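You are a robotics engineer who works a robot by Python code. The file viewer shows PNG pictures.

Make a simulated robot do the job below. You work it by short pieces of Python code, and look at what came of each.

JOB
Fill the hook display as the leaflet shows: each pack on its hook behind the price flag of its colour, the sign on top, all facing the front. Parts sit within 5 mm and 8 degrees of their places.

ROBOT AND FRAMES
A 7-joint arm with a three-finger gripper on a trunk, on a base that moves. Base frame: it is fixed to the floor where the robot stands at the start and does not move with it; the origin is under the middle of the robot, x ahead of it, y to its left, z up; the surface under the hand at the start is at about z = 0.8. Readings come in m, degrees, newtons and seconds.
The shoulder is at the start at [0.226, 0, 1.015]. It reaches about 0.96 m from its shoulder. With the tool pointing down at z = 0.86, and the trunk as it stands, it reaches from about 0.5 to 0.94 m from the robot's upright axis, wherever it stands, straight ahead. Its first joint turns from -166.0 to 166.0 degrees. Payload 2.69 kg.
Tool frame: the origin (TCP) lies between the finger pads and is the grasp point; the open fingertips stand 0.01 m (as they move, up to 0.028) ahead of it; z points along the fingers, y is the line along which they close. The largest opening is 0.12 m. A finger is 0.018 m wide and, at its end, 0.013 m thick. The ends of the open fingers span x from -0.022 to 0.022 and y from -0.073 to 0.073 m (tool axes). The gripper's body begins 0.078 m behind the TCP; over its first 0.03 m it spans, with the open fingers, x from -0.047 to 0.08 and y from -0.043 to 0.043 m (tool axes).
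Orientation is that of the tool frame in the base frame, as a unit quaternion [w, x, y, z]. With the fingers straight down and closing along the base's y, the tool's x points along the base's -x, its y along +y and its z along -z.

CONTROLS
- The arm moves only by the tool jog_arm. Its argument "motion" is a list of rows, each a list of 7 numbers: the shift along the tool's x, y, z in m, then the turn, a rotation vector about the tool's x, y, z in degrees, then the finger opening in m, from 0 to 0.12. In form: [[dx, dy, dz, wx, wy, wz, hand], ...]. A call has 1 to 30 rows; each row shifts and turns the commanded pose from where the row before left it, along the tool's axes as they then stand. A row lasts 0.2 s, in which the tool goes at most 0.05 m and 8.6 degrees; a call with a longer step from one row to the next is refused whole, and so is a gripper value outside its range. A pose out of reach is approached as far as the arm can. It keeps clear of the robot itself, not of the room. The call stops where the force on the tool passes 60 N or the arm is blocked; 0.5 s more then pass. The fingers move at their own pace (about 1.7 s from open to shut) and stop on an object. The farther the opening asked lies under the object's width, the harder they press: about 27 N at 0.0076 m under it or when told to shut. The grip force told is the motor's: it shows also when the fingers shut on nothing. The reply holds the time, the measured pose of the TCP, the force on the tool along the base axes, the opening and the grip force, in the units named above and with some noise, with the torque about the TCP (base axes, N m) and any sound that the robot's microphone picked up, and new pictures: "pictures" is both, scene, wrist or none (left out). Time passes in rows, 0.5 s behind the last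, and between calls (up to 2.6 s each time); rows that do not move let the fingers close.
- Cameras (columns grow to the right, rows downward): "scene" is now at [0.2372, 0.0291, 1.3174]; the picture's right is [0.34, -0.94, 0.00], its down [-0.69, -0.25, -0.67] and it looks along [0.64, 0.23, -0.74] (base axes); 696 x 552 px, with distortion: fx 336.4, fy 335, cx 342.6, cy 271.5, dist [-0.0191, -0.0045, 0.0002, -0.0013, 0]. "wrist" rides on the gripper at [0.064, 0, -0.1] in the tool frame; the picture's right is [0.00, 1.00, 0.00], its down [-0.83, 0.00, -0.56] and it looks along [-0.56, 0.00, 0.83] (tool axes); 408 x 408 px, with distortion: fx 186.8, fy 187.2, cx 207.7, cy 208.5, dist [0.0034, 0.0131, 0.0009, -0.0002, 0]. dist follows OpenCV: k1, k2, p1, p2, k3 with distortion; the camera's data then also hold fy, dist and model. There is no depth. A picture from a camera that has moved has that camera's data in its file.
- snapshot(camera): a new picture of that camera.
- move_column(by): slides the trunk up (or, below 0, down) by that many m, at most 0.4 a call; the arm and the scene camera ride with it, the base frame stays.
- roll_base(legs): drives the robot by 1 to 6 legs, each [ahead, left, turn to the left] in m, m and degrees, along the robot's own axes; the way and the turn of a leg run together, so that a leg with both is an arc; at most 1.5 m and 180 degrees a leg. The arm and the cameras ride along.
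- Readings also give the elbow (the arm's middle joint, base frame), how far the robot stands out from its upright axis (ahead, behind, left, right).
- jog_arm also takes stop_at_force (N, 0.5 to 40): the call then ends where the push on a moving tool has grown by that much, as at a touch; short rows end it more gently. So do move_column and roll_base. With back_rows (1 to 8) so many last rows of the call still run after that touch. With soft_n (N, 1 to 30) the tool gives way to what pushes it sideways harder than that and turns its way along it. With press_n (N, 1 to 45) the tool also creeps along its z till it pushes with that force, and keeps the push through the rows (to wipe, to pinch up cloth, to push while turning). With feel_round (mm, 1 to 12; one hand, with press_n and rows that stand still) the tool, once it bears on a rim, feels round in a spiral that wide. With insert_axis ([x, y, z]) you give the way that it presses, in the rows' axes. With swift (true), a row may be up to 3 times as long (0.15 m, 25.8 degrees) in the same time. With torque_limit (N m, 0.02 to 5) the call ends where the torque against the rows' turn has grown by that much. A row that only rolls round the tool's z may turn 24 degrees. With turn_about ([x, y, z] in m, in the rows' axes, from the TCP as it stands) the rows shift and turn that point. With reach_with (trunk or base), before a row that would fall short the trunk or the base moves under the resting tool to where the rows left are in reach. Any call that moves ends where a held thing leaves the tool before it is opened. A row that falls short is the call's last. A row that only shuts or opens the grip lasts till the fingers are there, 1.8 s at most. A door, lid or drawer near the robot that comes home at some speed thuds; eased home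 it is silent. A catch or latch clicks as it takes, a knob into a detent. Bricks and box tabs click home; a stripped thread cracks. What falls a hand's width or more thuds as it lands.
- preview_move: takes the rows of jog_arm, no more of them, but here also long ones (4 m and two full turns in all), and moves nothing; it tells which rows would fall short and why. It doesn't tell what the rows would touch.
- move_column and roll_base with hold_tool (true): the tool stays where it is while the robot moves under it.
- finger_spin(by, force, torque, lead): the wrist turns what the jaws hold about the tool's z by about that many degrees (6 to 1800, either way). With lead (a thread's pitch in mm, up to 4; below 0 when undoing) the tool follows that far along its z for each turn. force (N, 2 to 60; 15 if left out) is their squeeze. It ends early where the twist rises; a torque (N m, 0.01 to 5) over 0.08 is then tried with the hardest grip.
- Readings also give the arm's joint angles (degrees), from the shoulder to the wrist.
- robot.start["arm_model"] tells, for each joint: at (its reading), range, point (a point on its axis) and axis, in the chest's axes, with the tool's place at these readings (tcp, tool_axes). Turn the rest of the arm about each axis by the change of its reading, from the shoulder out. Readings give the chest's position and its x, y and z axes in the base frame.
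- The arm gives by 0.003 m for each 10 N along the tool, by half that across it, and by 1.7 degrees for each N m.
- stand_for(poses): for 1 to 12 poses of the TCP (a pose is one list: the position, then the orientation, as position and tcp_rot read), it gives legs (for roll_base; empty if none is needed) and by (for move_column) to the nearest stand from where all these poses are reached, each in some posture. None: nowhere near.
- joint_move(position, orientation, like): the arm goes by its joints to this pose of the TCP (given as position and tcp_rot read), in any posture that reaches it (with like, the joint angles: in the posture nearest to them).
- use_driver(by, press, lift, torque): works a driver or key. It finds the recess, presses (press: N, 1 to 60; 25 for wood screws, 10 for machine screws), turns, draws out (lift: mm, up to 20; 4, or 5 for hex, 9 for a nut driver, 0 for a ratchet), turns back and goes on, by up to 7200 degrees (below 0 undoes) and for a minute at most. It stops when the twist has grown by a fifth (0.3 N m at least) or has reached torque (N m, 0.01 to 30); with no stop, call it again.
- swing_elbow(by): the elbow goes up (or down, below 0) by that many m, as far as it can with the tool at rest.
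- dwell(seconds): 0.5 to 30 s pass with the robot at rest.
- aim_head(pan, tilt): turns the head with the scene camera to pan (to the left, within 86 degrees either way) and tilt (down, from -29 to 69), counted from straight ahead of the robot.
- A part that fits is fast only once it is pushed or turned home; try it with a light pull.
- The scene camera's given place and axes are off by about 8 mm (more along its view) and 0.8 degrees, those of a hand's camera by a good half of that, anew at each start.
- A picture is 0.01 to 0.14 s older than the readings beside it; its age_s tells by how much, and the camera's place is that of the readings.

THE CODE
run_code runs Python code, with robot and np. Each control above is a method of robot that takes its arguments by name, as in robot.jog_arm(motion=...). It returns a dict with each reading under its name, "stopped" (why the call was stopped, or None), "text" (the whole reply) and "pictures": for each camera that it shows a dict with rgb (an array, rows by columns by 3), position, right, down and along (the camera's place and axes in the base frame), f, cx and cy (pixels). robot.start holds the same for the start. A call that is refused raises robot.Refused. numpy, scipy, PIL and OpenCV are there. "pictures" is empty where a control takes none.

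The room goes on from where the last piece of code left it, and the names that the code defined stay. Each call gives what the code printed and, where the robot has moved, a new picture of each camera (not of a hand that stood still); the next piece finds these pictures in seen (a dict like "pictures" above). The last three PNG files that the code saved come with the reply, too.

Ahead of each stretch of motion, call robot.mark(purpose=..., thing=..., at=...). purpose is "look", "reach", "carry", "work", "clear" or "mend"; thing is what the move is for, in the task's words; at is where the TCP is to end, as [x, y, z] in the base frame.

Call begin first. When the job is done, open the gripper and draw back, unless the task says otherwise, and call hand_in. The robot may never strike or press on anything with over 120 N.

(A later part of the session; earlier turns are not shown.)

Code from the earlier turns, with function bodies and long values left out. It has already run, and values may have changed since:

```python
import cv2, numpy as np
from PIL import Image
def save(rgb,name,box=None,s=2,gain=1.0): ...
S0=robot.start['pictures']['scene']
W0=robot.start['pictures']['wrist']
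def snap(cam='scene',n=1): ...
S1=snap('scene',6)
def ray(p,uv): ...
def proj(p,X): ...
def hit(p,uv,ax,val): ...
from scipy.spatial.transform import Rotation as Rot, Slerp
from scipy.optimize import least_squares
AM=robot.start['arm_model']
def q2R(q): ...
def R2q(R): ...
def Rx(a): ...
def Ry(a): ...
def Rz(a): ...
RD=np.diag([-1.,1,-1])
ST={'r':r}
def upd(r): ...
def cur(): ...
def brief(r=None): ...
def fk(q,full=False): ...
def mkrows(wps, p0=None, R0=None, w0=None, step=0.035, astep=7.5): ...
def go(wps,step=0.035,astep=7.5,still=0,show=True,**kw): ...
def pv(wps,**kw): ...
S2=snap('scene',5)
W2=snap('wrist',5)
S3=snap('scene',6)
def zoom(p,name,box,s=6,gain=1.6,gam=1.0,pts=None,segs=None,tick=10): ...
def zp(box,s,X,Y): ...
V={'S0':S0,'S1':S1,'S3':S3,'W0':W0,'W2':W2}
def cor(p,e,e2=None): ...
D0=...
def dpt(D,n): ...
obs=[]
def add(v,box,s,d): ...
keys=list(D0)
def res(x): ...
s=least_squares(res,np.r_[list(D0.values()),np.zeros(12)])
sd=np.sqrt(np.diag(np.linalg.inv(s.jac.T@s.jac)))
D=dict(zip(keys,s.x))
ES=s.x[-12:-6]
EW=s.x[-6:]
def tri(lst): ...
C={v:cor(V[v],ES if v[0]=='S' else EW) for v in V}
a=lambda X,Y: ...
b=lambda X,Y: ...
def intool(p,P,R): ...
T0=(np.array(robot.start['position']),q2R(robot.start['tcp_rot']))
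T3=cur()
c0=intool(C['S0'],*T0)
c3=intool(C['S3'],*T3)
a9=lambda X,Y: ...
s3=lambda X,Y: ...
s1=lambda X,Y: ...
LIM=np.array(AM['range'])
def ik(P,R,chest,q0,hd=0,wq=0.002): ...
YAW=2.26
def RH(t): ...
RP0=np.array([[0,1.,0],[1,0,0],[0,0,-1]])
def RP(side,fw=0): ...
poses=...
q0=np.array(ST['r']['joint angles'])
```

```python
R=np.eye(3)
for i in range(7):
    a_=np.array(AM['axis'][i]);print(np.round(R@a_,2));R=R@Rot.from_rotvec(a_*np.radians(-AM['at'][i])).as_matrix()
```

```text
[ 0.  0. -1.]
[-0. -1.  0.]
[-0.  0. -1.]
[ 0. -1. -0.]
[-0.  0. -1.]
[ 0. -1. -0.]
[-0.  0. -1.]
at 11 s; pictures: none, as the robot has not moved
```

```python
def wrap(a): return (a+180)%360-180
PH=np.radians(np.arange(-180,180,3.))
def allik(P,R,sh,hd=0):
    P=Rz(-hd)@(np.array(P)-sh);R=Rz(-hd)@R
    W=P-0.2354*R[:,2];d=np.linalg.norm(W);L=np.hypot(0.36,0.0353);dl=np.arctan2(0.0353,0.36)
    if d>2*L-0.002: return None
    q4=np.degrees(2*np.arccos(d/2/L)+2*dl)
    e0=np.array([0.0353,0,-0.36]);w0=e0+Ry(-q4)@np.array([-0.0353,0,-0.36])
    A=Rot.align_vectors([W/d],[w0/np.linalg.norm(w0)])[0]
    Rs=(Rot.from_rotvec(np.outer(PH,W/d))*A)
    e=Rs.as_euler('ZYZ',degrees=True); q1=wrap(-(e[:,0]+180));q2=e[:,1];q3=wrap(-(e[:,2]+180))
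    Rw=(Rs*Rot.from_matrix(Ry(-q4))).inv()*Rot.from_matrix(R@RD)
    e=Rw.as_euler('ZYZ',degrees=True); q5=wrap(-(e[:,0]+180));q6=e[:,1];q7=wrap(-(e[:,2]+180))
    Q=np.stack([q1,q2,q3,np.full_like(q1,q4),q5,q6,q7],1)
    return Q,Rs.apply(e0)@Rz(hd).T+sh
def best(P,R,sh,hd=0):
    o=allik(P,R,sh,hd)
    if o is None: return -99,None,None
    Q,E=o;Q=Q.copy();Q[Q[:,6]>110,6]-=360
    m=np.minimum(Q-LIM[:,0]-np.array([0,0,0,25,0,0,0]),LIM[:,1]-Q).min(1);m[(Q[:,2]>0)|(Q[:,1]<50)]=-99
    i=m.argmax();return m[i],Q[i],E[i]
print(best(*cur(),np.array([0.2233,0.7411,1.0125])))
def Dw(x,y,z): return np.array([D['ox'],D['oy'],0])+Rz(D['yaw'])@np.array([x,y,z])
def Kw(x,i,z): return np.array([0.5547,0.2657,0])+Rz(YAW)@np.array([x,-0.074*i,z])
def tipP(tip,R): return np.array(tip)-0.026*R[:,2]
def tasks(sh,hd=0,verbose=False):
    out={}
    def ev(name,opts):
        bb=(-999,)
        for lab,R,pts in opts:
            ms=[best(tipP(t,R),R,sh,hd)[0] for t in pts]
            if min(ms)>bb[0]: bb=(min(ms),lab,np.round(ms))
        out[name]=bb
    for nm,i,y,z in [('h0',0,-0.105,0.96),('h5',5,0.105,0.96),('h1',1,0,.96),('h2u',2,-0.105,1.135),('h3u',3,0,1.135),('h4u',4,0.105,1.135)]:
        ev(nm,[(t,RH(t),[Kw(0.03,i,0.812),Dw(-0.078,y,z)]) for t in (15,25,35,45)])
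    for nm,i,y,z,ss in [('pg',5,0.105,1.12,(15,)),('pb',4,0.105,0.95,(20,)),('pp',3,-0.105,1.12,(20,))]:
        ev(nm,[(t,RP(t),[Kw(0.139,i,0.91),Kw(0.139,i,0.99)]) for t in ss]);ev(nm+'2',[(t,RP(t,10),[Dw(-0.075,y,z),Dw(-0.14,y,z)]) for t in ss])
    for nm,i,y,z in [('fg',0,0.105,1.14),('fy',5,0,0.97),('fo',4,0,1.14)]:
        ev(nm,[(t,RP(t),[Kw(-0.03,i,0.828),Dw(-0.11,y,z)]) for t in ((0,) if i==5 else (15,25))])
    return out
for bx in (-0.1,-0.05,0,0.05):
  for by in (0.15,0.22,0.29,0.36):
    o=tasks(np.array([bx+0.226,by,1.03]));print(bx,by,{k:(int(v[0]),v[1]) for k,v in o.items()})
```

```text
(np.float64(19.53986374408491), array([  95.1661,  104.4601,  -50.7823,  114.52  ,  -70.5194,   95.4062,
       -151.66  ]), array([0.2197, 0.397 , 1.124 ]))
-0.1 0.15 {'h0': (17, 15), 'h5': (19, 35), 'h1': (17, 15), 'h2u': (7, 35), 'h3u': (8, 35), 'h4u': (10, 45), 'pg': (11, 15), 'pg2': (10, 15), 'pb': (13, 20), 'pb2': (27, 20), 'pp': (15, 20), 'pp2': (14, 20), 'fg': (12, 25), 'fy': (14, 0), 'fo': (13, 25)}
-0.1 0.22 {'h0': (18, 15), 'h5': (6, 45), 'h1': (17, 15), 'h2u': (10, 35), 'h3u': (9, 45), 'h4u': (9, 45), 'pg': (-99, 15), 'pg2': (11, 15), 'pb': (11, 20), 'pb2': (27, 20), 'pp': (14, 20), 'pp2': (15, 20), 'fg': (13, 25), 'fy': (14, 0), 'fo': (13, 25)}
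-0.1 0.29 {'h0': (18, 15), 'h5': (-1, 45), 'h1': (18, 15), 'h2u': (12, 35), 'h3u': (11, 45), 'h4u': (8, 45), 'pg': (-99, 15), 'pg2': (11, 15), 'pb': (-99, 20), 'pb2': (27, 20), 'pp': (11, 20), 'pp2': (14, 20), 'fg': (13, 25), 'fy': (13, 0), 'fo': (13, 25)}
-0.1 0.36 {'h0': (19, 15), 'h5': (4, 45), 'h1': (20, 25), 'h2u': (17, 45), 'h3u': (10, 45), 'h4u': (-1, 45), 'pg': (-99, 15), 'pg2': (11, 15), 'pb': (-99, 20), 'pb2': (27, 20), 'pp': (-99, 20), 'pp2': (13, 20), 'fg': (13, 25), 'fy': (13, 0), 'fo': (13, 25)}
-0.05 0.15 {'h0': (15, 15), 'h5': (16, 35), 'h1': (13, 15), 'h2u': (5, 25), 'h3u': (4, 25), 'h4u': (6, 35), 'pg': (12, 15), 'pg2': (10, 15), 'pb': (15, 20), 'pb2': (26, 20), 'pp': (17, 20), 'pp2': (14, 20), 'fg': (13, 25), 'fy': (14, 0), 'fo': (14, 25)}
-0.05 0.22 {'h0': (12, 15), 'h5': (2, 45), 'h1': (13, 15), 'h2u': (6, 25), 'h3u': (6, 35), 'h4u': (6, 45), 'pg': (10, 15), 'pg2': (10, 15), 'pb': (12, 20), 'pb2': (27, 20), 'pp': (15, 20), 'pp2': (15, 20), 'fg': (14, 25), 'fy': (14, 0), 'fo': (14, 25)}
-0.05 0.29 {'h0': (12, 15), 'h5': (-1, 45), 'h1': (15, 15), 'h2u': (8, 25), 'h3u': (9, 45), 'h4u': (3, 45), 'pg': (-99, 15), 'pg2': (11, 15), 'pb': (10, 20), 'pb2': (27, 20), 'pp': (13, 20), 'pp2': (15, 20), 'fg': (14, 25), 'fy': (14, 0), 'fo': (14, 25)}
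-0.05 0.36 {'h0': (14, 15), 'h5': (4, 45), 'h1': (18, 15), 'h2u': (12, 35), 'h3u': (5, 45), 'h4u': (-1, 45), 'pg': (-99, 15), 'pg2': (12, 15), 'pb': (-99, 20), 'pb2': (27, 20), 'pp': (10, 20), 'pp2': (14, 20), 'fg': (14, 25), 'fy': (15, 0), 'fo': (13, 25)}
0 0.15 {'h0': (7, 15), 'h5': (12, 25), 'h1': (4, 15), 'h2u': (3, 15), 'h3u': (2, 15), 'h4u': (3, 25), 'pg': (13, 15), 'pg2': (10, 15), 'pb': (16, 20), 'pb2': (26, 20), 'pp': (18, 20), 'pp2': (14, 20), 'fg': (6, 15), 'fy': (14, 0), 'fo': (15, 25)}
0 0.22 {'h0': (4, 15), 'h5': (0, 15), 'h1': (4, 15), 'h2u': (3, 15), 'h3u': (4, 25), 'h4u': (4, 35), 'pg': (11, 15), 'pg2': (10, 15), 'pb': (14, 20), 'pb2': (26, 20), 'pp': (16, 20), 'pp2': (15, 20), 'fg': (6, 25), 'fy': (13, 0), 'fo': (15, 25)}
0 0.29 {'h0': (3, 15), 'h5': (-1, 45), 'h1': (6, 15), 'h2u': (6, 25), 'h3u': (6, 45), 'h4u': (1, 15), 'pg': (9, 15), 'pg2': (11, 15), 'pb': (11, 20), 'pb2': (26, 20), 'pp': (14, 20), 'pp2': (15, 20), 'fg': (10, 25), 'fy': (14, 0), 'fo': (15, 25)}
0 0.36 {'h0': (6, 15), 'h5': (4, 45), 'h1': (12, 15), 'h2u': (9, 35), 'h3u': (1, 15), 'h4u': (-1, 45), 'pg': (-99, 15), 'pg2': (11, 15), 'pb': (8, 20), 'pb2': (20, 20), 'pp': (11, 20), 'pp2': (15, 20), 'fg': (15, 25), 'fy': (14, 0), 'fo': (15, 25)}
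0.05 0.15 {'h0': (0, 15), 'h5': (10, 15), 'h1': (-3, 15), 'h2u': (-3, 15), 'h3u': (0, 15), 'h4u': (1, 15), 'pg': (13, 15), 'pg2': (10, 15), 'pb': (16, 20), 'pb2': (25, 20), 'pp': (18, 20), 'pp2': (14, 20), 'fg': (-1, 15), 'fy': (13, 0), 'fo': (15, 25)}
0.05 0.22 {'h0': (-4, 15), 'h5': (-1, 15), 'h1': (-4, 15), 'h2u': (0, 15), 'h3u': (2, 15), 'h4u': (2, 25), 'pg': (12, 15), 'pg2': (10, 15), 'pb': (14, 20), 'pb2': (26, 20), 'pp': (16, 20), 'pp2': (15, 20), 'fg': (-1, 25), 'fy': (14, 0), 'fo': (15, 25)}
0.05 0.29 {'h0': (-4, 15), 'h5': (1, 45), 'h1': (-1, 15), 'h2u': (4, 15), 'h3u': (4, 35), 'h4u': (0, 15), 'pg': (10, 15), 'pg2': (10, 15), 'pb': (12, 20), 'pb2': (20, 20), 'pp': (14, 20), 'pp2': (15, 20), 'fg': (2, 25), 'fy': (14, 0), 'fo': (15, 25)}
0.05 0.36 {'h0': (-1, 15), 'h5': (6, 45), 'h1': (4, 15), 'h2u': (8, 25), 'h3u': (0, 15), 'h4u': (1, 45), 'pg': (1, 15), 'pg2': (11, 15), 'pb': (9, 20), 'pb2': (13, 20), 'pp': (12, 20), 'pp2': (16, 20), 'fg': (9, 25), 'fy': (15, 0), 'fo': (15, 25)}
at 11 s; pictures: none, as the robot has not moved
```

```python
robot.mark(purpose="look",thing="floor on the way to the hooks",at=[0.6,0.539,1.09])
r=upd(robot.aim_head(pan=-80,tilt=52))
```

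```text
at 13 s; pictures: scene, wrist
```

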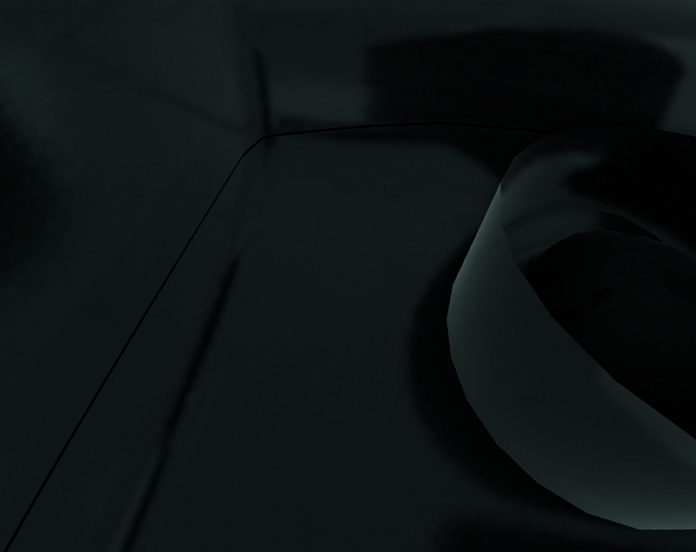

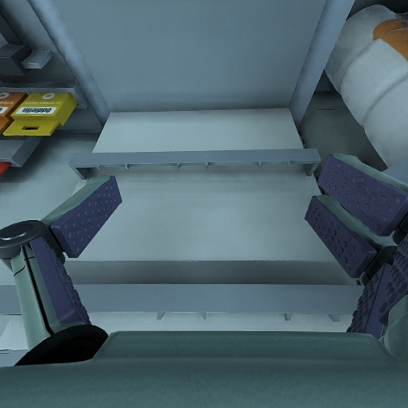

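```python
RD3=ST['r']
robot.mark(purpose="reach",thing="hooks",at=[0.513,-0.05,1.09])
r=upd(robot.aim_head(pan=18,tilt=38))
r=upd(robot.roll_base(legs=[[-0.091,-0.587,0]]));brief()
S4=snap('scene',6);W4=snap('wrist',6);T4=cur()
save(S4['rgb'],'a.png',None,2,1.6)
print(intool(W4,*T4)['position'])
```

```text
{'stopped': None, 't': 20.1, 'position': [0.5115, -0.0521, 1.0908], 'tcp_rot': [0.216, -0.002, 0.976, -0.002], 'wrist_force': [-0.2, 0.6, 0.1], 'moment': [-0.03, 0.03, 0.0], 'gripper_width': 0.1199, 'finger_force': 0.1, 'joint angles': [95.1, 103.7, -50.5, 114.8, -71.2, 96.1, -151.2], 'elbow': [0.1356, -0.1968, 1.1185], 'robot x, y, heading': [-0.0902, 0.1463, 0.4], 'chest position': [0.0368, 0.148, 1.0143]}
[ 0.0651 -0.0025 -0.1001]
at 20 s; pictures: scene, wrist, a.png
```

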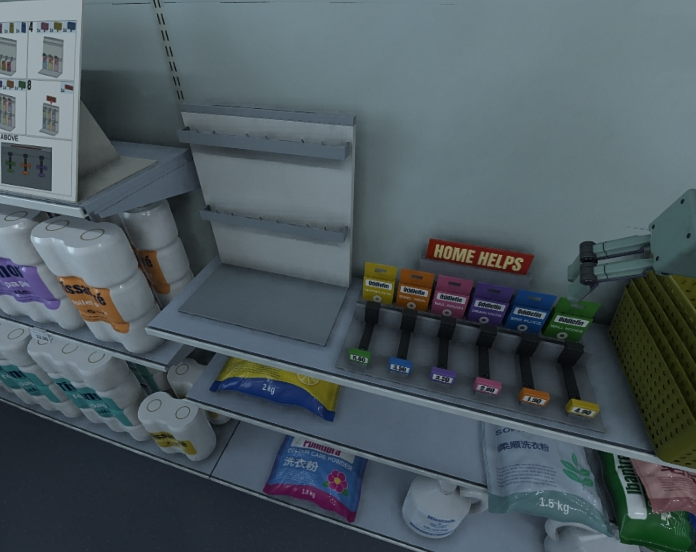

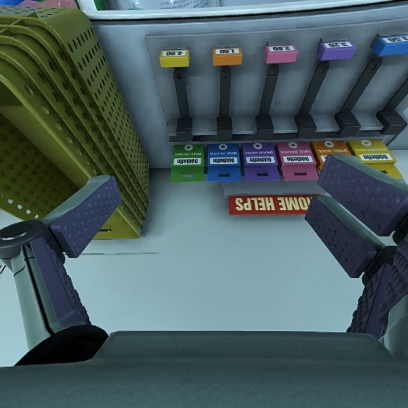

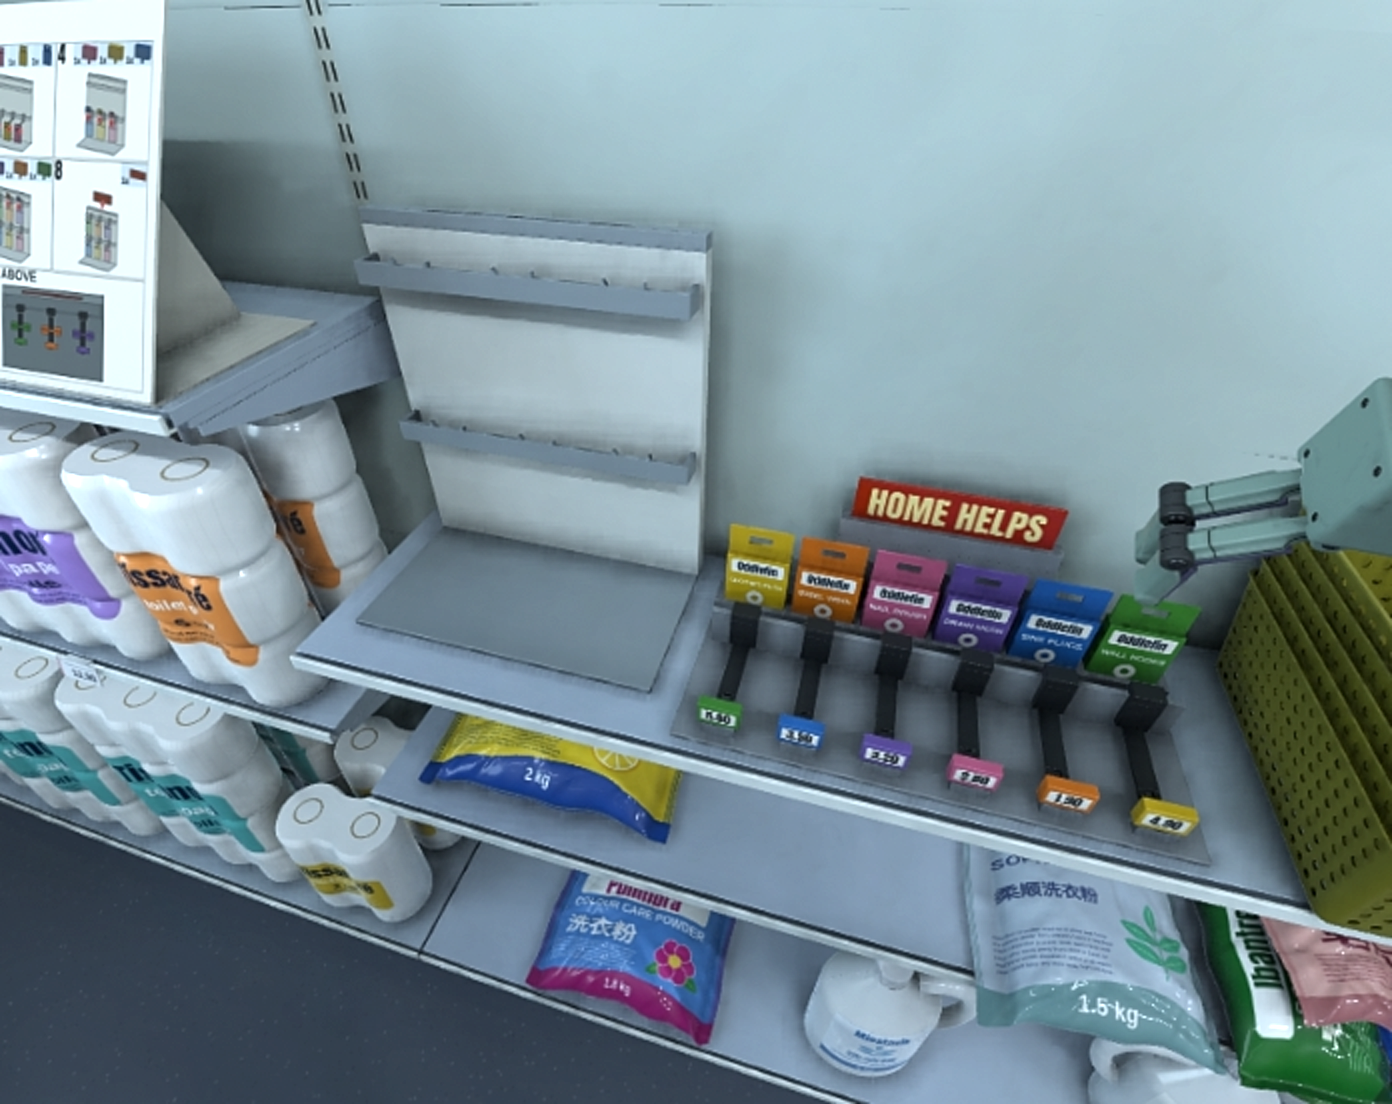

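```python
for p in (W0,W2,W4,S0,S1,S2,S3,S4): print(p['position'],p['right'],p['down'],p['along'])
for i in range(3):
    r=robot.snapshot(camera='wrist');print(r['pictures']['wrist']['position'],r['pictures']['wrist']['right'],r.get('position'),r['text'][:100])
zoom(W4,'a.png',(140,25,408,225),5,1.8,0.8)
zoom(W0,'b.png',(262,55,370,185),10,2.0,0.8)
```

```text
[ 0.5401 -0.2047  1.0997] [-0.0017  1.     -0.0008] [0.8312 0.0018 0.5559] [ 0.5559  0.0003 -0.8312]
[0.4998 0.5391 1.1534] [-0.0091  0.9999 -0.0067] [0.5202 0.0104 0.854 ] [ 0.854   0.0043 -0.5203]
[ 0.4102 -0.0546  1.1541] [-0.0071  1.     -0.0072] [0.5188 0.0097 0.8549] [ 0.8549  0.0024 -0.5188]
[0.2372 0.0291 1.3174] [ 0.3372 -0.9414  0.    ] [-0.695  -0.249  -0.6745] [ 0.635   0.2275 -0.7383]
[0.2104 0.0869 1.3604] [ 0.8478 -0.5303  0.    ] [-0.1981 -0.3168 -0.9276] [ 0.4919  0.7864 -0.3736]
[0.2072 0.8272 1.3596] [ 0.8518 -0.5238 -0.0002] [-0.1956 -0.3178 -0.9277] [ 0.4859  0.7903 -0.3732]
[0.2523 0.7514 1.3452] [ 0.1105 -0.9939  0.    ] [-0.4978 -0.0553 -0.8655] [ 0.8602  0.0956 -0.5009]
[0.1563 0.1781 1.3317] [ 0.3138 -0.9495  0.0003] [-0.5852 -0.1937 -0.7874] [ 0.7477  0.2469 -0.6164]
[ 0.4102 -0.0546  1.1541] [-0.0071  1.     -0.0072] None taken
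[ 0.4102 -0.0546  1.1541] [-0.0071  1.     -0.0072] None taken
[ 0.4102 -0.0546  1.1541] [-0.0071  1.     -0.0072] None taken
at 20 s; pictures: a.png, b.png
```

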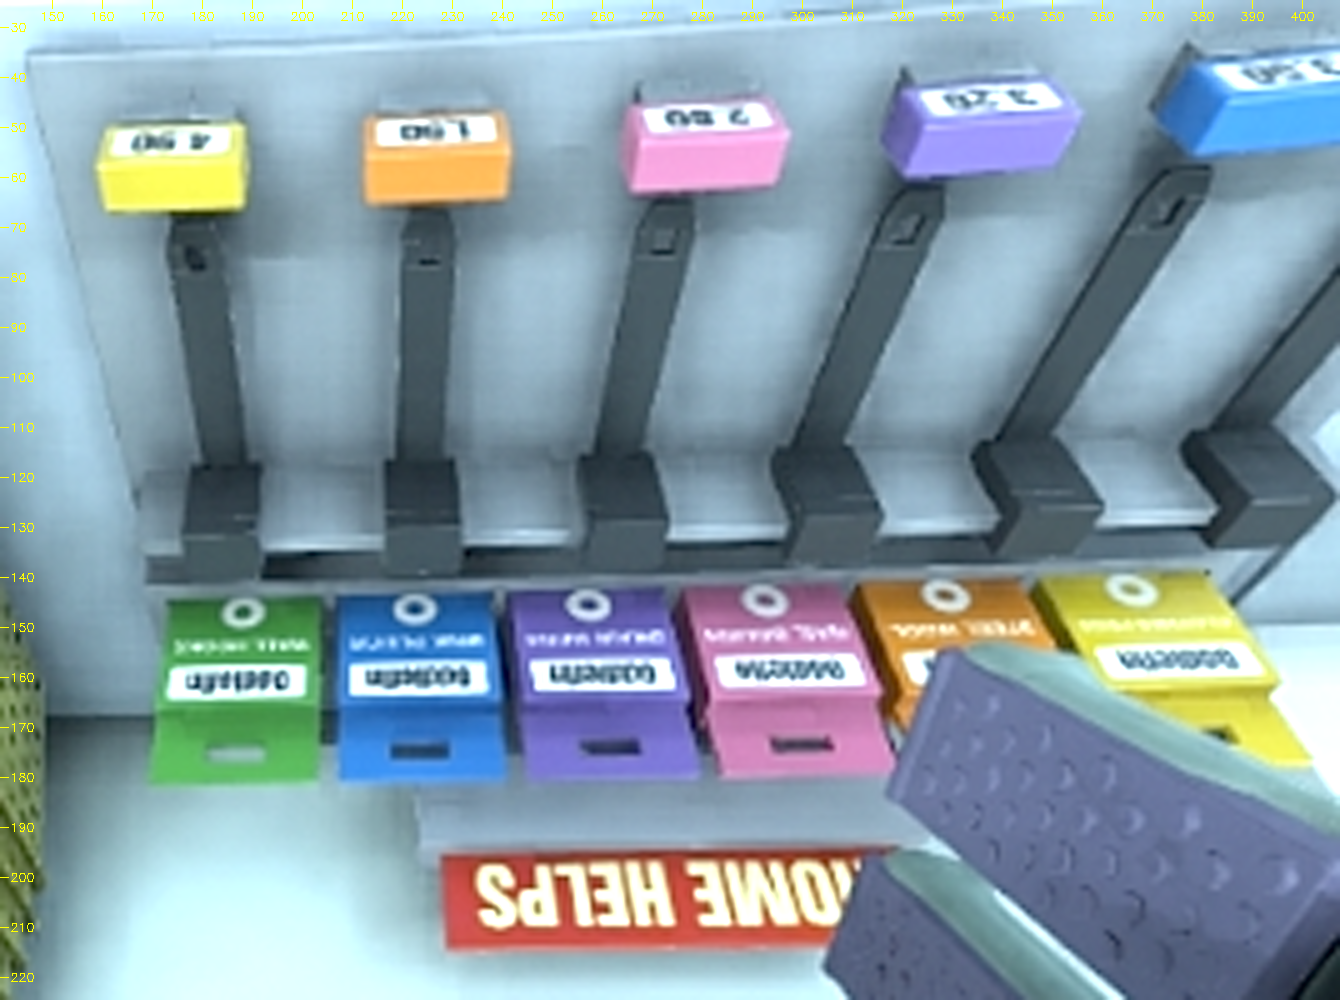

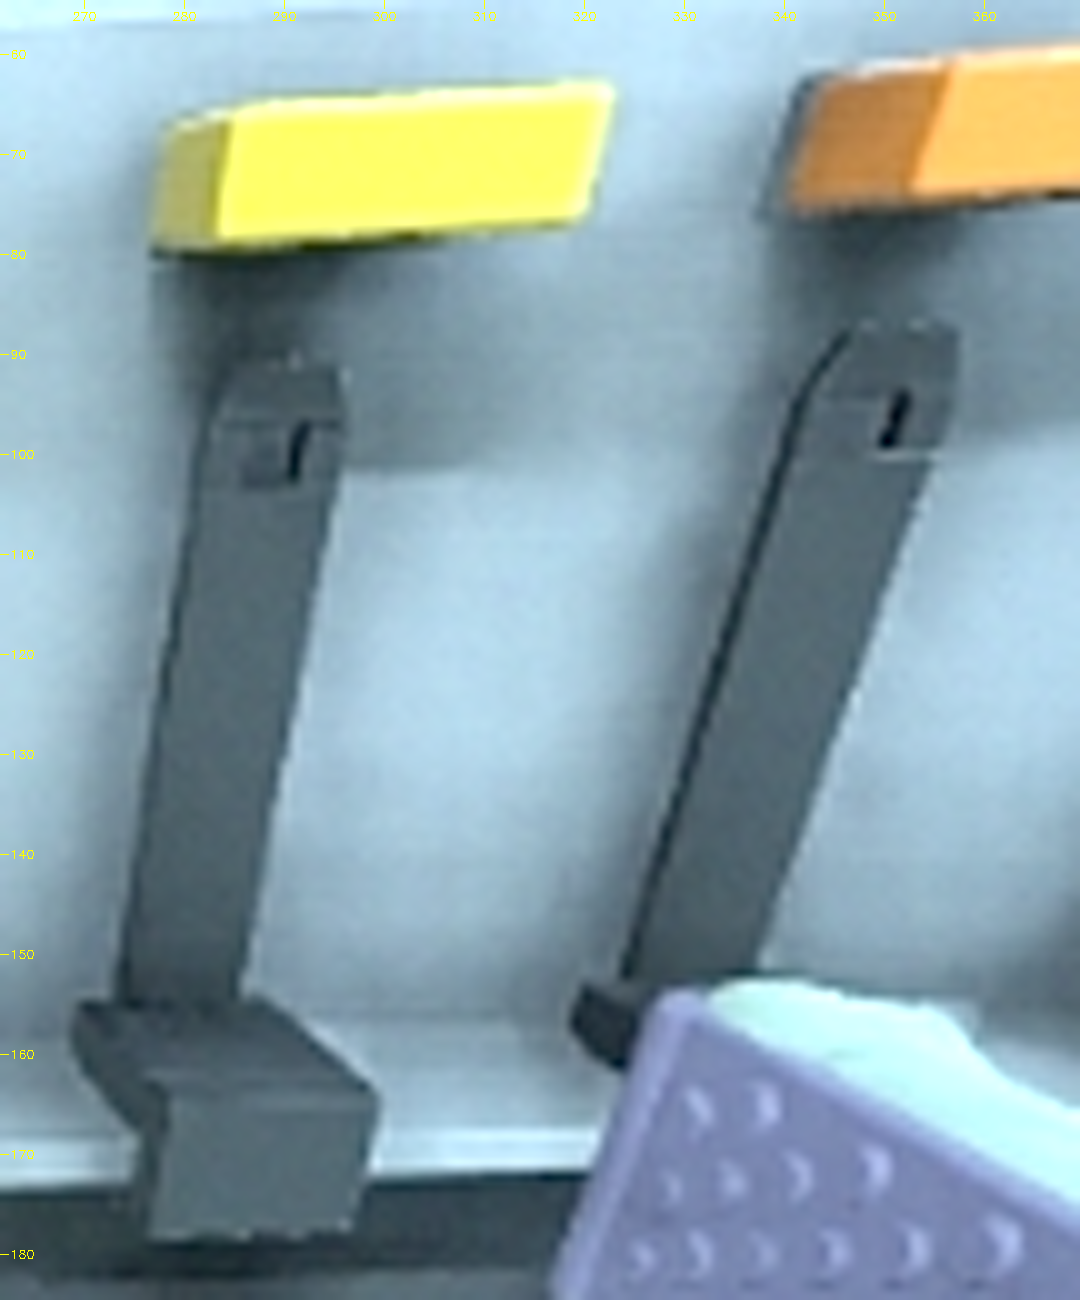

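```python
src=r'''
from scipy.ndimage import map_coordinates
import time
PR={};PRI={}
def setp(k,v,sd): PR[k]=float(v);PRI[k]=(float(v),sd)
SIX=['x','y','z','rx','ry','rz']
def setpose(n,p,ang,sp,sa):
    sp=np.ones(3)*sp;sa=np.ones(3)*sa
    for k,v,s in zip(SIX,list(p)+list(ang),list(sp)+list(sa)): setp(n+'.'+k,v,s)
def rod(v): return cv2.Rodrigues(np.array(v,float))[0]
def pose(n,P=None):
    P=P or PR
    return np.array([P[n+'.x'],P[n+'.y'],P[n+'.z']]),rod(np.radians([P[n+'.rx'],P[n+'.ry'],P[n+'.rz']]))
def six(n,P=None): P=P or PR;return np.array([P[n+'.'+k] for k in SIX])
def bx(x0,x1,y0,y1,z0,z1): return np.array([[x0,y0,z0],[x1,y1,z1]])
def loop(pts): return [(pts[i],pts[(i+1)%len(pts)]) for i in range(len(pts))]
def shape(n,P):
    # boxes with edges, free edges, pure occluders
    k=n[0]
    if k=='D':
        hw,rx,rw,rh,rt=P['hw'],P['rx'],P['rw'],P['rh'],P['rt']
        B=[bx(0,P['bt'],-hw,hw,0,P['zt']-P['ch']),bx(P['cx'],P['bt'],-hw,hw,P['zt']-P['ch'],P['zt']),bx(-P['bd'],P['bt'],-hw,hw,-0.003,0)];O=[]
        for z in (P['z1'],P['z2']):
            B+=[bx(rx,rx+rt,-rw,rw,z-rh,z)];O+=[bx(rx+.001,0,rw-0.007,rw+.0005,z-rh,z+.0005),bx(rx+.001,0,-rw-.0005,-rw+0.007,z-rh,z+.0005)]
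            for y in(-.105,0,.105):
                for s in(-1,1): O.append(bx(rx-.0005,rx+rt+.0005,y+s*.018-.006,y+s*.018+.006,z-.001,z+.008))
        return B,[],O
    if k=='H': # origin: hole centre on the bar's top
        w,t,L,tp=P['hbw']/2,P['hbt'],P['hL'],P['htip'];h=P['hole']/2;sw=P['hsw']/2;sh=P['hsh']
        B=[bx(-h,L,-w,w,-t,0),bx(L,L+P['hft'],-sw,sw,P['hsb'],sh),bx(L,L+P['hsd'],-sw,sw,sh-0.004,sh)]
        E=[((-tp,-P['htw']/2,-t/2),(-tp,P['htw']/2,-t/2))]
        return B,E,[bx(-tp+.002,-h+.0005,-w+.0002,w-.0002,-t-.0005,0.0005),bx(L+.0005,L+P['hsd']-.0005,-sw-.0003,sw+.0003,sh-0.016,sh-.001)]
    if k=='P': # origin: slot centre
        w,t,ht=P['pw']/2,P['pt']/2,P['pht']/2;a,b=P['psw']/2,P['psh']/2
        B=[bx(-t,t,-w,w,P['pbot'],P['pbody']),bx(-ht,ht,-w,w,P['pbody'],P['ptop'])]
        return B,loop([(0,-a,-b),(0,a,-b),(0,a,b),(0,-a,b)]),[]
    if k=='F': # origin: middle of the underside
        g=P['peg']/2
        return [bx(-P['ft']/2,P['ft']/2,-P['fw']/2,P['fw']/2,0,P['fh']),bx(-g,g,-g,g,-P['pegl'],0)],[],[]
    if k=='G': # sign, origin top middle
        return [bx(-P['gt']/2,P['gt']/2,-P['gw']/2,P['gw']/2,-P['gh'],0)],[],[]
    if k=='K': # kit; origin under the left hook's hole, z absolute
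        B=[bx(P['k0'],P['k1'],P['k2'],P['k3'],0.802,P['kz'])]
        O=[bx(0.075,0.083,-0.402,0.032,0.8,0.854),bx(0.119,0.157,-0.415,0.047,0.8,0.834),bx(0.189,0.212,-0.30,-0.074,0.8,0.911)]
        O+=[bx(-0.037,-0.021,-0.074*i-0.02,-0.074*i+0.02,0.8,0.8195) for i in range(6)]
        return B,[],O
EI=[]
for ax in range(3):
    o=[a for a in range(3) if a!=ax]
    for i in(0,1):
        for j in(0,1):
            A=[0,0,0];A[o[0]]=i;A[o[1]]=j;Bb=list(A);Bb[ax]=1
            n1=np.zeros(3);n1[o[0]]=2*i-1;n2=np.zeros(3);n2[o[1]]=2*j-1
            EI.append((A,Bb,n1,n2))
EA=np.array([e[0] for e in EI]);EB=np.array([e[1] for e in EI]);AR=np.arange(3)
def edges(n,P):
    B,E,O=shape(n,P);t,R=pose(n,P)
    e=[np.stack([b[EA,AR],b[EB,AR]],1) for b in B]
    if E: e.append(np.array(E,float))
    return np.concatenate(e)@R.T+t
def cam(v,P=None):
    P=P or PR;p=V[v];e=six('c'+v[0],P)+six('v'+v,P)
    if 'R' not in p:
        U,_,Vt=np.linalg.svd(np.stack([p['right'],p['down'],p['along']],1));p['R']=U@Vt
    q=dict(p);q['position']=p['position']+p['R']@e[:3];q['R']=p['R']@rod(np.radians(e[3:]));q['right'],q['down'],q['along']=q['R'].T
    return q
def prj(p,X):
    c=(X-p['position'])@p['R'];x=c[...,0]/c[...,2];y=c[...,1]/c[...,2];r2=x*x+y*y;k1,k2,p1,p2,_=p['dist']
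    g=1+k1*r2+k2*r2*r2
    return np.stack([p['f']*(x*g+2*p1*x*y+p2*(r2+2*x*x))+p['cx'],p['fy']*(y*g+p1*(r2+2*y*y)+2*p2*x*y)+p['cy']],-1)
sa_,ca_=0.5559,0.83125
MR=np.array([[0,1,0],[-ca_,0,-sa_],[-sa_,0,ca_]]).T;MT=np.array([0.064,0,-0.1])
def toolof(p):
    U,_,Vt=np.linalg.svd(np.stack([p['right'],p['down'],p['along']],1)@MR.T);R=U@Vt
    return p['position']-R@MT,R
def tipz(w): return -0.0345+np.sqrt(0.0625**2-(w/2-0.0156)**2)
def handboxes(w,m=0.003):
    z=tipz(w);h=w/2
    return [bx(-.009-m,.009+m,-h-.016-m,-h+m/2,z-.03,z+m),bx(-.022-m,.022+m,h-m/2,h+.016+m,z-.03,z+m),bx(-.011-m,.011+m,-max(h+.026,.04)-m,-min(h,.02)+m/2,-.09,z-.04),bx(-.024-m,.024+m,min(h,.02)-m/2,max(h+.026,.04)+m,-.09,z-.04),bx(-.01-m,.01+m,-h-.024-m,-h+m/2,z-.05,z-.02),bx(-.023-m,.023+m,h-m/2,h+.024+m,z-.05,z-.02)]
def hidden(c,X,occ):
    H=np.zeros(len(X),bool)
    for t,R,bs in occ:
        o=R.T@(c-t);x=(X-t)@R;d=x-o;d[np.abs(d)<1e-9]=1e-9
        for b in bs:
            t0=(b[0]+1e-4-o)/d;t1=(b[1]-1e-4-o)/d
            lo=np.minimum(t0,t1).max(1);hi=np.maximum(t0,t1).min(1)
            H|=(lo<hi)&(lo<1)&(hi>0)
    return H
def visible(v,P=None,objs=None,sp=2.5):
    P=P or PR;p=cam(v,P);c=p['position'];hh,ww=p['rgb'].shape[:2]
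    occ=[]
    for n in p['objs']+p.get('occ',[]):
        B,E,O=shape(n,P);occ.append((*pose(n,P),B+O))
    if 'tool' in p:
        hb=handboxes(p['w'],p.get('hm',0.003))
        if v[0]=='S': hb+=[bx(-.05,.09,-.05,.05,-.2,-.075),bx(-.08,.08,-.08,.08,-.32,-.17)]
        occ.append((*p['tool'],hb))
    out=[]
    for n in (objs or p['objs']):
        e=edges(n,P);B,E,O=shape(n,P);t,R=pose(n,P);I=[];S=[];K=[]
        for i,(A,Bb) in enumerate(e):
            za,zb=(A-c)@p['along'],(Bb-c)@p['along']
            if max(za,zb)<0.03: continue
            kind=0
            if i<12*len(B):
                _,_,n1,n2=EI[i%12];d=c-(A+Bb)/2;dist=np.linalg.norm(d);f1,f2=(R@n1)@d/dist,(R@n2)@d/dist
                if f1<=0 and f2<=0: continue
                if f1>0 and f2>0:
                    sz=B[i//12][1]-B[i//12][0];kind=1
                    if min(abs(sz@n2)*f1,abs(sz@n1)*f2)*p['f']/dist<3.5: kind=2
            m=int(np.clip(np.linalg.norm(np.cross(Bb-A,(A+Bb)/2-c))/np.linalg.norm((A+Bb)/2-c)**2*p['f']/sp,0,60))
            if m<1: continue
            I+=[i]*m;S+=list((np.arange(m)+1)/(m+1));K+=[kind]*m
        if not I: continue
        I=np.array(I);S=np.array(S);K=np.array(K);X=e[I,0]+(e[I,1]-e[I,0])*S[:,None]
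        cc=(X-c)@p['R'];ok=(cc[:,2]>0.03)&(np.hypot(cc[:,0],cc[:,1])<1.6*cc[:,2])
        uv=prj(p,X);tg=prj(p,X+(e[I,1]-e[I,0])*1e-3)-uv;tg/=np.linalg.norm(tg,axis=1)[:,None]+1e-12
        ok&=(uv[:,0]>4)&(uv[:,0]<ww-5)&(uv[:,1]>4)&(uv[:,1]<(hh-5 if v[0]=='S' else 322))
        ok&=~hidden(c,X,occ)
        for poly in p.get('mask',[]):
            ok&=~np.array([cv2.pointPolygonTest(np.float32(poly),(float(a),float(b)),False)>=0 for a,b in np.nan_to_num(uv).clip(-1e4,1e4)])
        if ok.any(): out.append((n,I[ok],S[ok],K[ok],uv[ok],tg[ok]))
    return out
def match(v,rng=2.5,objs=None,thr=3.0):
    p=V[v]
    if 'ycc' not in p: p['ycc']=cv2.cvtColor(p['rgb'].astype(np.float32),cv2.COLOR_RGB2YCrCb)
    im=p['ycc'];out=[];ds=np.arange(-rng-.75,rng+.76,0.25)
    for n,I,S,K,uv,tg in visible(v,objs=objs):
        k=K<2;I,S,uv,tg=I[k],S[k],uv[k],tg[k]
        if not len(I): continue
        nr=np.stack([-tg[:,1],tg[:,0]],1)
        pts=(uv[:,None,None]+nr[:,None,None]*ds[None,:,None,None]+tg[:,None,None]*np.array([-1,0,1.])[None,None,:,None]).astype(np.float32)
        pr=cv2.remap(im,pts[...,0].reshape(len(I),-1),pts[...,1].reshape(len(I),-1),cv2.INTER_CUBIC).reshape(len(I),len(ds),3,3).mean(2)
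        g=np.linalg.norm((pr[:,4:]-pr[:,:-4])*np.array([1,1.5,1.5]),axis=2);dd=ds[2:-2]
        j=(g*np.exp(-.5*(dd/(1.2*rng))**2)*((g>=np.roll(g,1,1))&(g>=np.roll(g,-1,1)))).argmax(1);ar=np.arange(len(I))
        ok=(j>0)&(j<len(dd)-1)&(g[ar,j]>thr);j=j.clip(1,len(dd)-2)
        a,b,c=g[ar,j-1],g[ar,j],g[ar,j+1];off=dd[j]+0.25*np.clip(.5*(a-c)/(a-2*b+c-1e-9),-1,1)
        if ok.any(): out.append((n,I[ok],S[ok],(uv+nr*off[:,None])[ok],nr[ok],np.clip(b[ok]/12,0.3,1)))
    return out
SM={};SD={}
def fit(views,free,rngs=(3,2,1.5),objs=None,sig=0.7,quiet=False,rematch=None):
    free=[k for k in PR if any(k==f or (f.endswith('.') and k.startswith(f)) for f in free)]
    def parts(P,only=None,base=None):
        E={};out={}
        for v in views:
            p=None
            for n,I,S,uv,nr,w in SM[v]:
                if only is not None and not only(v,n): out[v,n]=base[v,n];continue
                if p is None: p=cam(v,P)
                if n not in E: E[n]=edges(n,P)
                e=E[n];X=e[I,0]+(e[I,1]-e[I,0])*S[:,None]
                out[v,n]=((prj(p,X)-uv)*nr).sum(1)
        return out
    cat=lambda d:np.concatenate(list(d.values()))
    mu=np.array([PRI[k][0] for k in free]);sd=np.array([PRI[k][1] for k in free])
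    for rng in rngs:
        for v in (views if rematch is None else rematch): SM[v]=match(v,rng,objs and [o for o in objs if o in V[v]['objs']])
        W=np.concatenate([s[5] for v in views for s in SM[v]])
        base=parts(PR);r0=cat(base);J=np.zeros((len(r0),len(free)))
        for i,k in enumerate(free):
            Q=dict(PR);h=sd[i]*1e-2;Q[k]+=h;o=k.split('.')[0] if '.' in k else None
            only=None if o is None else (lambda v,n:n==o or 'v'+v==o or 'c'+v[0]==o)
            J[:,i]=(cat(parts(Q,only,base))-r0)/h*sd[i]
        x0=(np.array([PR[k] for k in free])-mu)/sd;dx=np.zeros(len(free))
        for it in range(12):
            r=r0+J@dx;c=max(0.35,rng*0.7**it);w=W**2/sig**2/(1+(r/c)**2)
            A=J.T@(J*w[:,None])+np.eye(len(free));dx=-np.linalg.solve(A,J.T@(w*r0)+x0)
        for k,d in zip(free,dx*sd): PR[k]+=d
    for k,s in zip(free,np.sqrt(np.diag(np.linalg.inv(A)))*sd): SD[k]=s
    if not quiet: print('n',len(r),'median|r|',round(np.median(np.abs(r)),3))
def over(v,name,box,s=5,gain=1.8,gam=0.8,pts=None,objs=None):
    zoom(cam(v),name,box,s,gain,gam,pts=pts);im=np.array(Image.open(name));x0,y0=max(0,int(box[0])),max(0,int(box[1]))
    for n,I,S,K,uv,tg in visible(v,sp=1.5,objs=objs):
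        for (a,b),k in zip(uv,K): cv2.circle(im,(int(round((a-x0+.5)*s-.5)),int(round((b-y0+.5)*s-.5))),1,(255,0,0) if k==0 else (255,160,0),-1)
    Image.fromarray(im).save(name)
def addview(v,p,objs,w=None,tool=None,sp=0.0005,sa=0.08,**kw):
    V[v]=dict(p,objs=list(objs),**kw);setpose('v'+v,[0,0,0],[0,0,0],sp,sa)
    if v[0]=='W': tool=toolof(p)
    if tool is not None: V[v]['tool']=tool;V[v]['w']=w
def show(*ns):
    for n in ns:
        if n in PR: print(n,round(PR[n],4),end='; ')
        else: print(n,six(n)[:3],np.round(six(n)[3:],2),'sd',np.round([SD.get(n+'.'+k,0)*(1000 if len(k)==1 else 1) for k in SIX],2))
'''
exec(src)
setpose('cS',ES[:3],np.degrees(ES[3:]),0.006,0.6);setpose('cW',EW[:3],np.degrees(EW[3:]),0.004,0.4)
for n in('cS','cW'):
    for k in SIX: PRI[n+'.'+k]=(0,PRI[n+'.'+k][1])
setpose('D',[D['ox'],D['oy'],D['oz']],[0,0,D['yaw']],0.01,[0.02,0.02,1])
for k in['hw','bd','rx','rw','z1','z2','rh','zt','ch']: setp(k,D[k],0.003)
for k,v,s in [('cx',0,.0002),('rt',.005,.001),('bt',.02,.002),('hbw',.018,.002),('hbt',.004,.001),('hL',.069,.002),('htip',.010,.002),('hole',.007,.001),('hsw',.027,.002),('hsh',.040,.003),('hft',.007,.002),('hsb',-.004,.002),('hsd',.019,.002),('htw',.011,.002),
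 ('pw',.066,.002),('pt',.017,.002),('pht',.002,.0005),('psw',.024,.002),('psh',.008,.002),('pbot',-.098,.003),('pbody',-.022,.003),('ptop',.014,.002),('ft',.012,.002),('fw',.04,.002),('fh',.022,.003),('peg',.006,.001),('pegl',.01,.003),('gt',.003,.001),('gw',.2,.005),('gh',.06,.005),('k0',-.047,.005),('k1',.215,.005),('k2',-.412,.005),('k3',.044,.005),('kz',.804,.002)]: setp(k,v,s)
setpose('K',[0.5547,0.2657,0],[0,0,YAW],1e-5,[1e-3,1e-3,1])
for i in range(6):
    setpose('H%d'%i,Kw(-0.0004*i,i,0.818),[0,0,YAW],0.004,[0.3,1.5,1.5])
    setpose('P%d'%i,Kw(0.138,i,0.903),[0,0,YAW],0.004,[0.2,1.5,1.5])
    setpose('F%d'%i,Kw(-0.029,i,0.819),[0,0,YAW],0.004,[0.3,0.3,3])
setpose('G',[0.762,0.088,0.9573],[0,0,YAW],0.004,[0.2,2,1])
KIT=['K','G']+[a+str(i) for a in 'HPF' for i in range(6)];ALL=['D']+KIT
addview('S0',S0,ALL);addview('S1',S1,ALL);addview('S3',S3,ALL,0.12,toolof(W2),mask=[[(0,0),(404,0),(404,410),(0,410)]]);addview('S4',S4,ALL,0.12,toolof(W4))
addview('W0',W0,KIT,0.12);addview('W2',W2,ALL,0.12);addview('W4',W4,KIT,0.12)
DIMS=['hw','bd','rx','rw','z1','z2','rh','zt','ch','rt','bt','hbw','hbt','htip','hsw','hsh','hft','hsb','hsd','pw','pt','psw','psh','pbody','ptop','ft','fw','fh','gw','k0','k2','k3','kz']
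t=time.time()
fit(list(V),DIMS+['cS.','cW.']+[n+'.' for n in ALL]+['v'+v+'.' for v in V],rngs=(3,2,1.5,1.5));print(time.time()-t)
show('cS','cW',*['v'+v for v in V],*ALL,*DIMS)
over('W4','a.png',(140,25,408,225));over('S4','b.png',(330,230,620,440));over('W2','c.png',(0,30,360,340),4)
```

```text
n 5543 median|r| 0.148
3.537597179412842
cS [ 0.0013  0.0004 -0.0033] [-0.71  0.16 -0.46] sd [0.8  0.78 0.81 0.06 0.06 0.05]
cW [-0.0017  0.0048  0.0077] [-0.15 -0.27 -0.03] sd [0.92 0.78 0.74 0.11 0.09 0.07]
vS0 [-0.0001  0.0001 -0.0004] [ 0.01  0.   -0.01] sd [0.4  0.42 0.37 0.05 0.05 0.04]
vS1 [-0.0001  0.      0.0006] [ 0.01 -0.01 -0.03] sd [0.44 0.43 0.41 0.05 0.05 0.05]
vS3 [ 0.0002 -0.     -0.0001] [-0.01  0.    0.03] sd [0.45 0.42 0.42 0.05 0.05 0.05]
vW0 [-0.0003  0.0001 -0.    ] [-0.   -0.01 -0.04] sd [0.43 0.43 0.43 0.07 0.07 0.07]
vW2 [-0.0001 -0.0002 -0.0001] [ 0.02 -0.02  0.  ] sd [0.46 0.43 0.44 0.07 0.07 0.06]
vS4 [ 0.     -0.0001 -0.0001] [-0.03  0.01 -0.  ] sd [0.4  0.42 0.32 0.05 0.05 0.04]
vW4 [0.0004 0.0001 0.0002] [-0.03  0.02  0.03] sd [0.41 0.41 0.39 0.06 0.06 0.06]
D [0.7165 0.5164 0.8089] [0.   0.   2.39] sd [0.67 0.72 0.49 0.02 0.02 0.07]
K [ 0.5547  0.2657 -0.    ] [0.   0.   2.39] sd [0.01 0.01 0.01 0.   0.   0.07]
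G [0.7614 0.0879 0.9593] [0.05 0.69 2.44] sd [1.25 0.71 0.83 0.17 1.51 0.31]
H0 [0.5548 0.2646 0.8195] [ 0.04 -0.77  2.42] sd [0.66 0.7  0.64 0.28 0.56 0.31]
H1 [0.5571 0.1905 0.8202] [ 0.07 -0.73  2.35] sd [0.76 0.72 0.88 0.28 0.78 0.35]
H2 [0.5604 0.1168 0.8201] [ 0.01 -0.61  2.45] sd [0.8  0.73 0.95 0.28 0.88 0.36]
H3 [0.5631 0.0429 0.8201] [ 0.02 -0.65  2.5 ] sd [0.7  0.71 0.73 0.28 0.62 0.31]
H4 [ 0.5662 -0.0309  0.8202] [-0.05 -0.72  2.36] sd [0.78 0.73 0.68 0.28 0.68 0.3 ]
H5 [ 0.5689 -0.1048  0.8202] [-0.07 -0.86  2.42] sd [0.71 0.75 0.72 0.28 0.59 0.27]
P0 [0.692  0.2707 0.9026] [-0.04  0.74  1.38] sd [0.66 0.69 1.22 0.17 0.51 0.35]
P1 [0.6966 0.1968 0.9012] [-0.02  0.9   2.32] sd [0.82 0.68 1.28 0.18 0.69 0.66]
P2 [0.697  0.1224 0.9036] [-0.01  0.59  2.28] sd [1.06 0.67 1.4  0.17 0.7  0.62]
P3 [0.7    0.0486 0.9035] [-0.02  0.32  2.21] sd [1.08 0.69 1.4  0.18 0.79 0.71]
P4 [ 0.7033 -0.0253  0.9032] [-0.04  0.06  1.98] sd [1.14 0.73 1.42 0.18 0.77 0.7 ]
P5 [ 0.707  -0.0993  0.9024] [-0.05 -0.27  1.87] sd [1.12 0.78 1.43 0.19 0.75 0.73]
F0 [0.525  0.2638 0.8247] [ 0.01 -0.06  3.2 ] sd [0.75 0.78 0.9  0.3  0.3  1.07]
F1 [0.5277 0.1898 0.8251] [-0.01 -0.03  2.08] sd [0.83 0.77 1.08 0.3  0.3  1.15]
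F2 [0.5299 0.1158 0.8262] [-0.   -0.07  2.1 ] sd [0.77 0.77 0.95 0.3  0.3  1.1 ]
F3 [0.5333 0.0418 0.8253] [-0.   -0.05  1.98] sd [0.78 0.76 0.98 0.3  0.3  1.04]
F4 [ 0.5355 -0.0319  0.8266] [ 0.05 -0.08  2.94] sd [0.67 0.73 0.63 0.29 0.29 0.71]
F5 [ 0.5383 -0.1055  0.8264] [ 0.04 -0.05  2.99] sd [0.69 0.76 0.66 0.29 0.29 0.72]
hw 0.1694; bd 0.1771; rx -0.0312; rw 0.1647; z1 0.1664; z2 0.3364; rh 0.0211; zt 0.375; ch 0.0122; rt 0.002; bt 0.0202; hbw 0.0176; hbt 0.0035; htip 0.0141; hsw 0.0278; hsh 0.0398; hft -0.0006; hsb -0.0034; hsd 0.0194; pw 0.0661; pt 0.015; psw 0.024; psh 0.008; pbody -0.028; ptop 0.0163; ft 0.0132; fw 0.0394; fh 0.017; gw 0.1996; k0 -0.0472; k2 -0.414; k3 0.0418; kz 0.8061;
at 20 s; pictures: a.png, b.png, c.png
```

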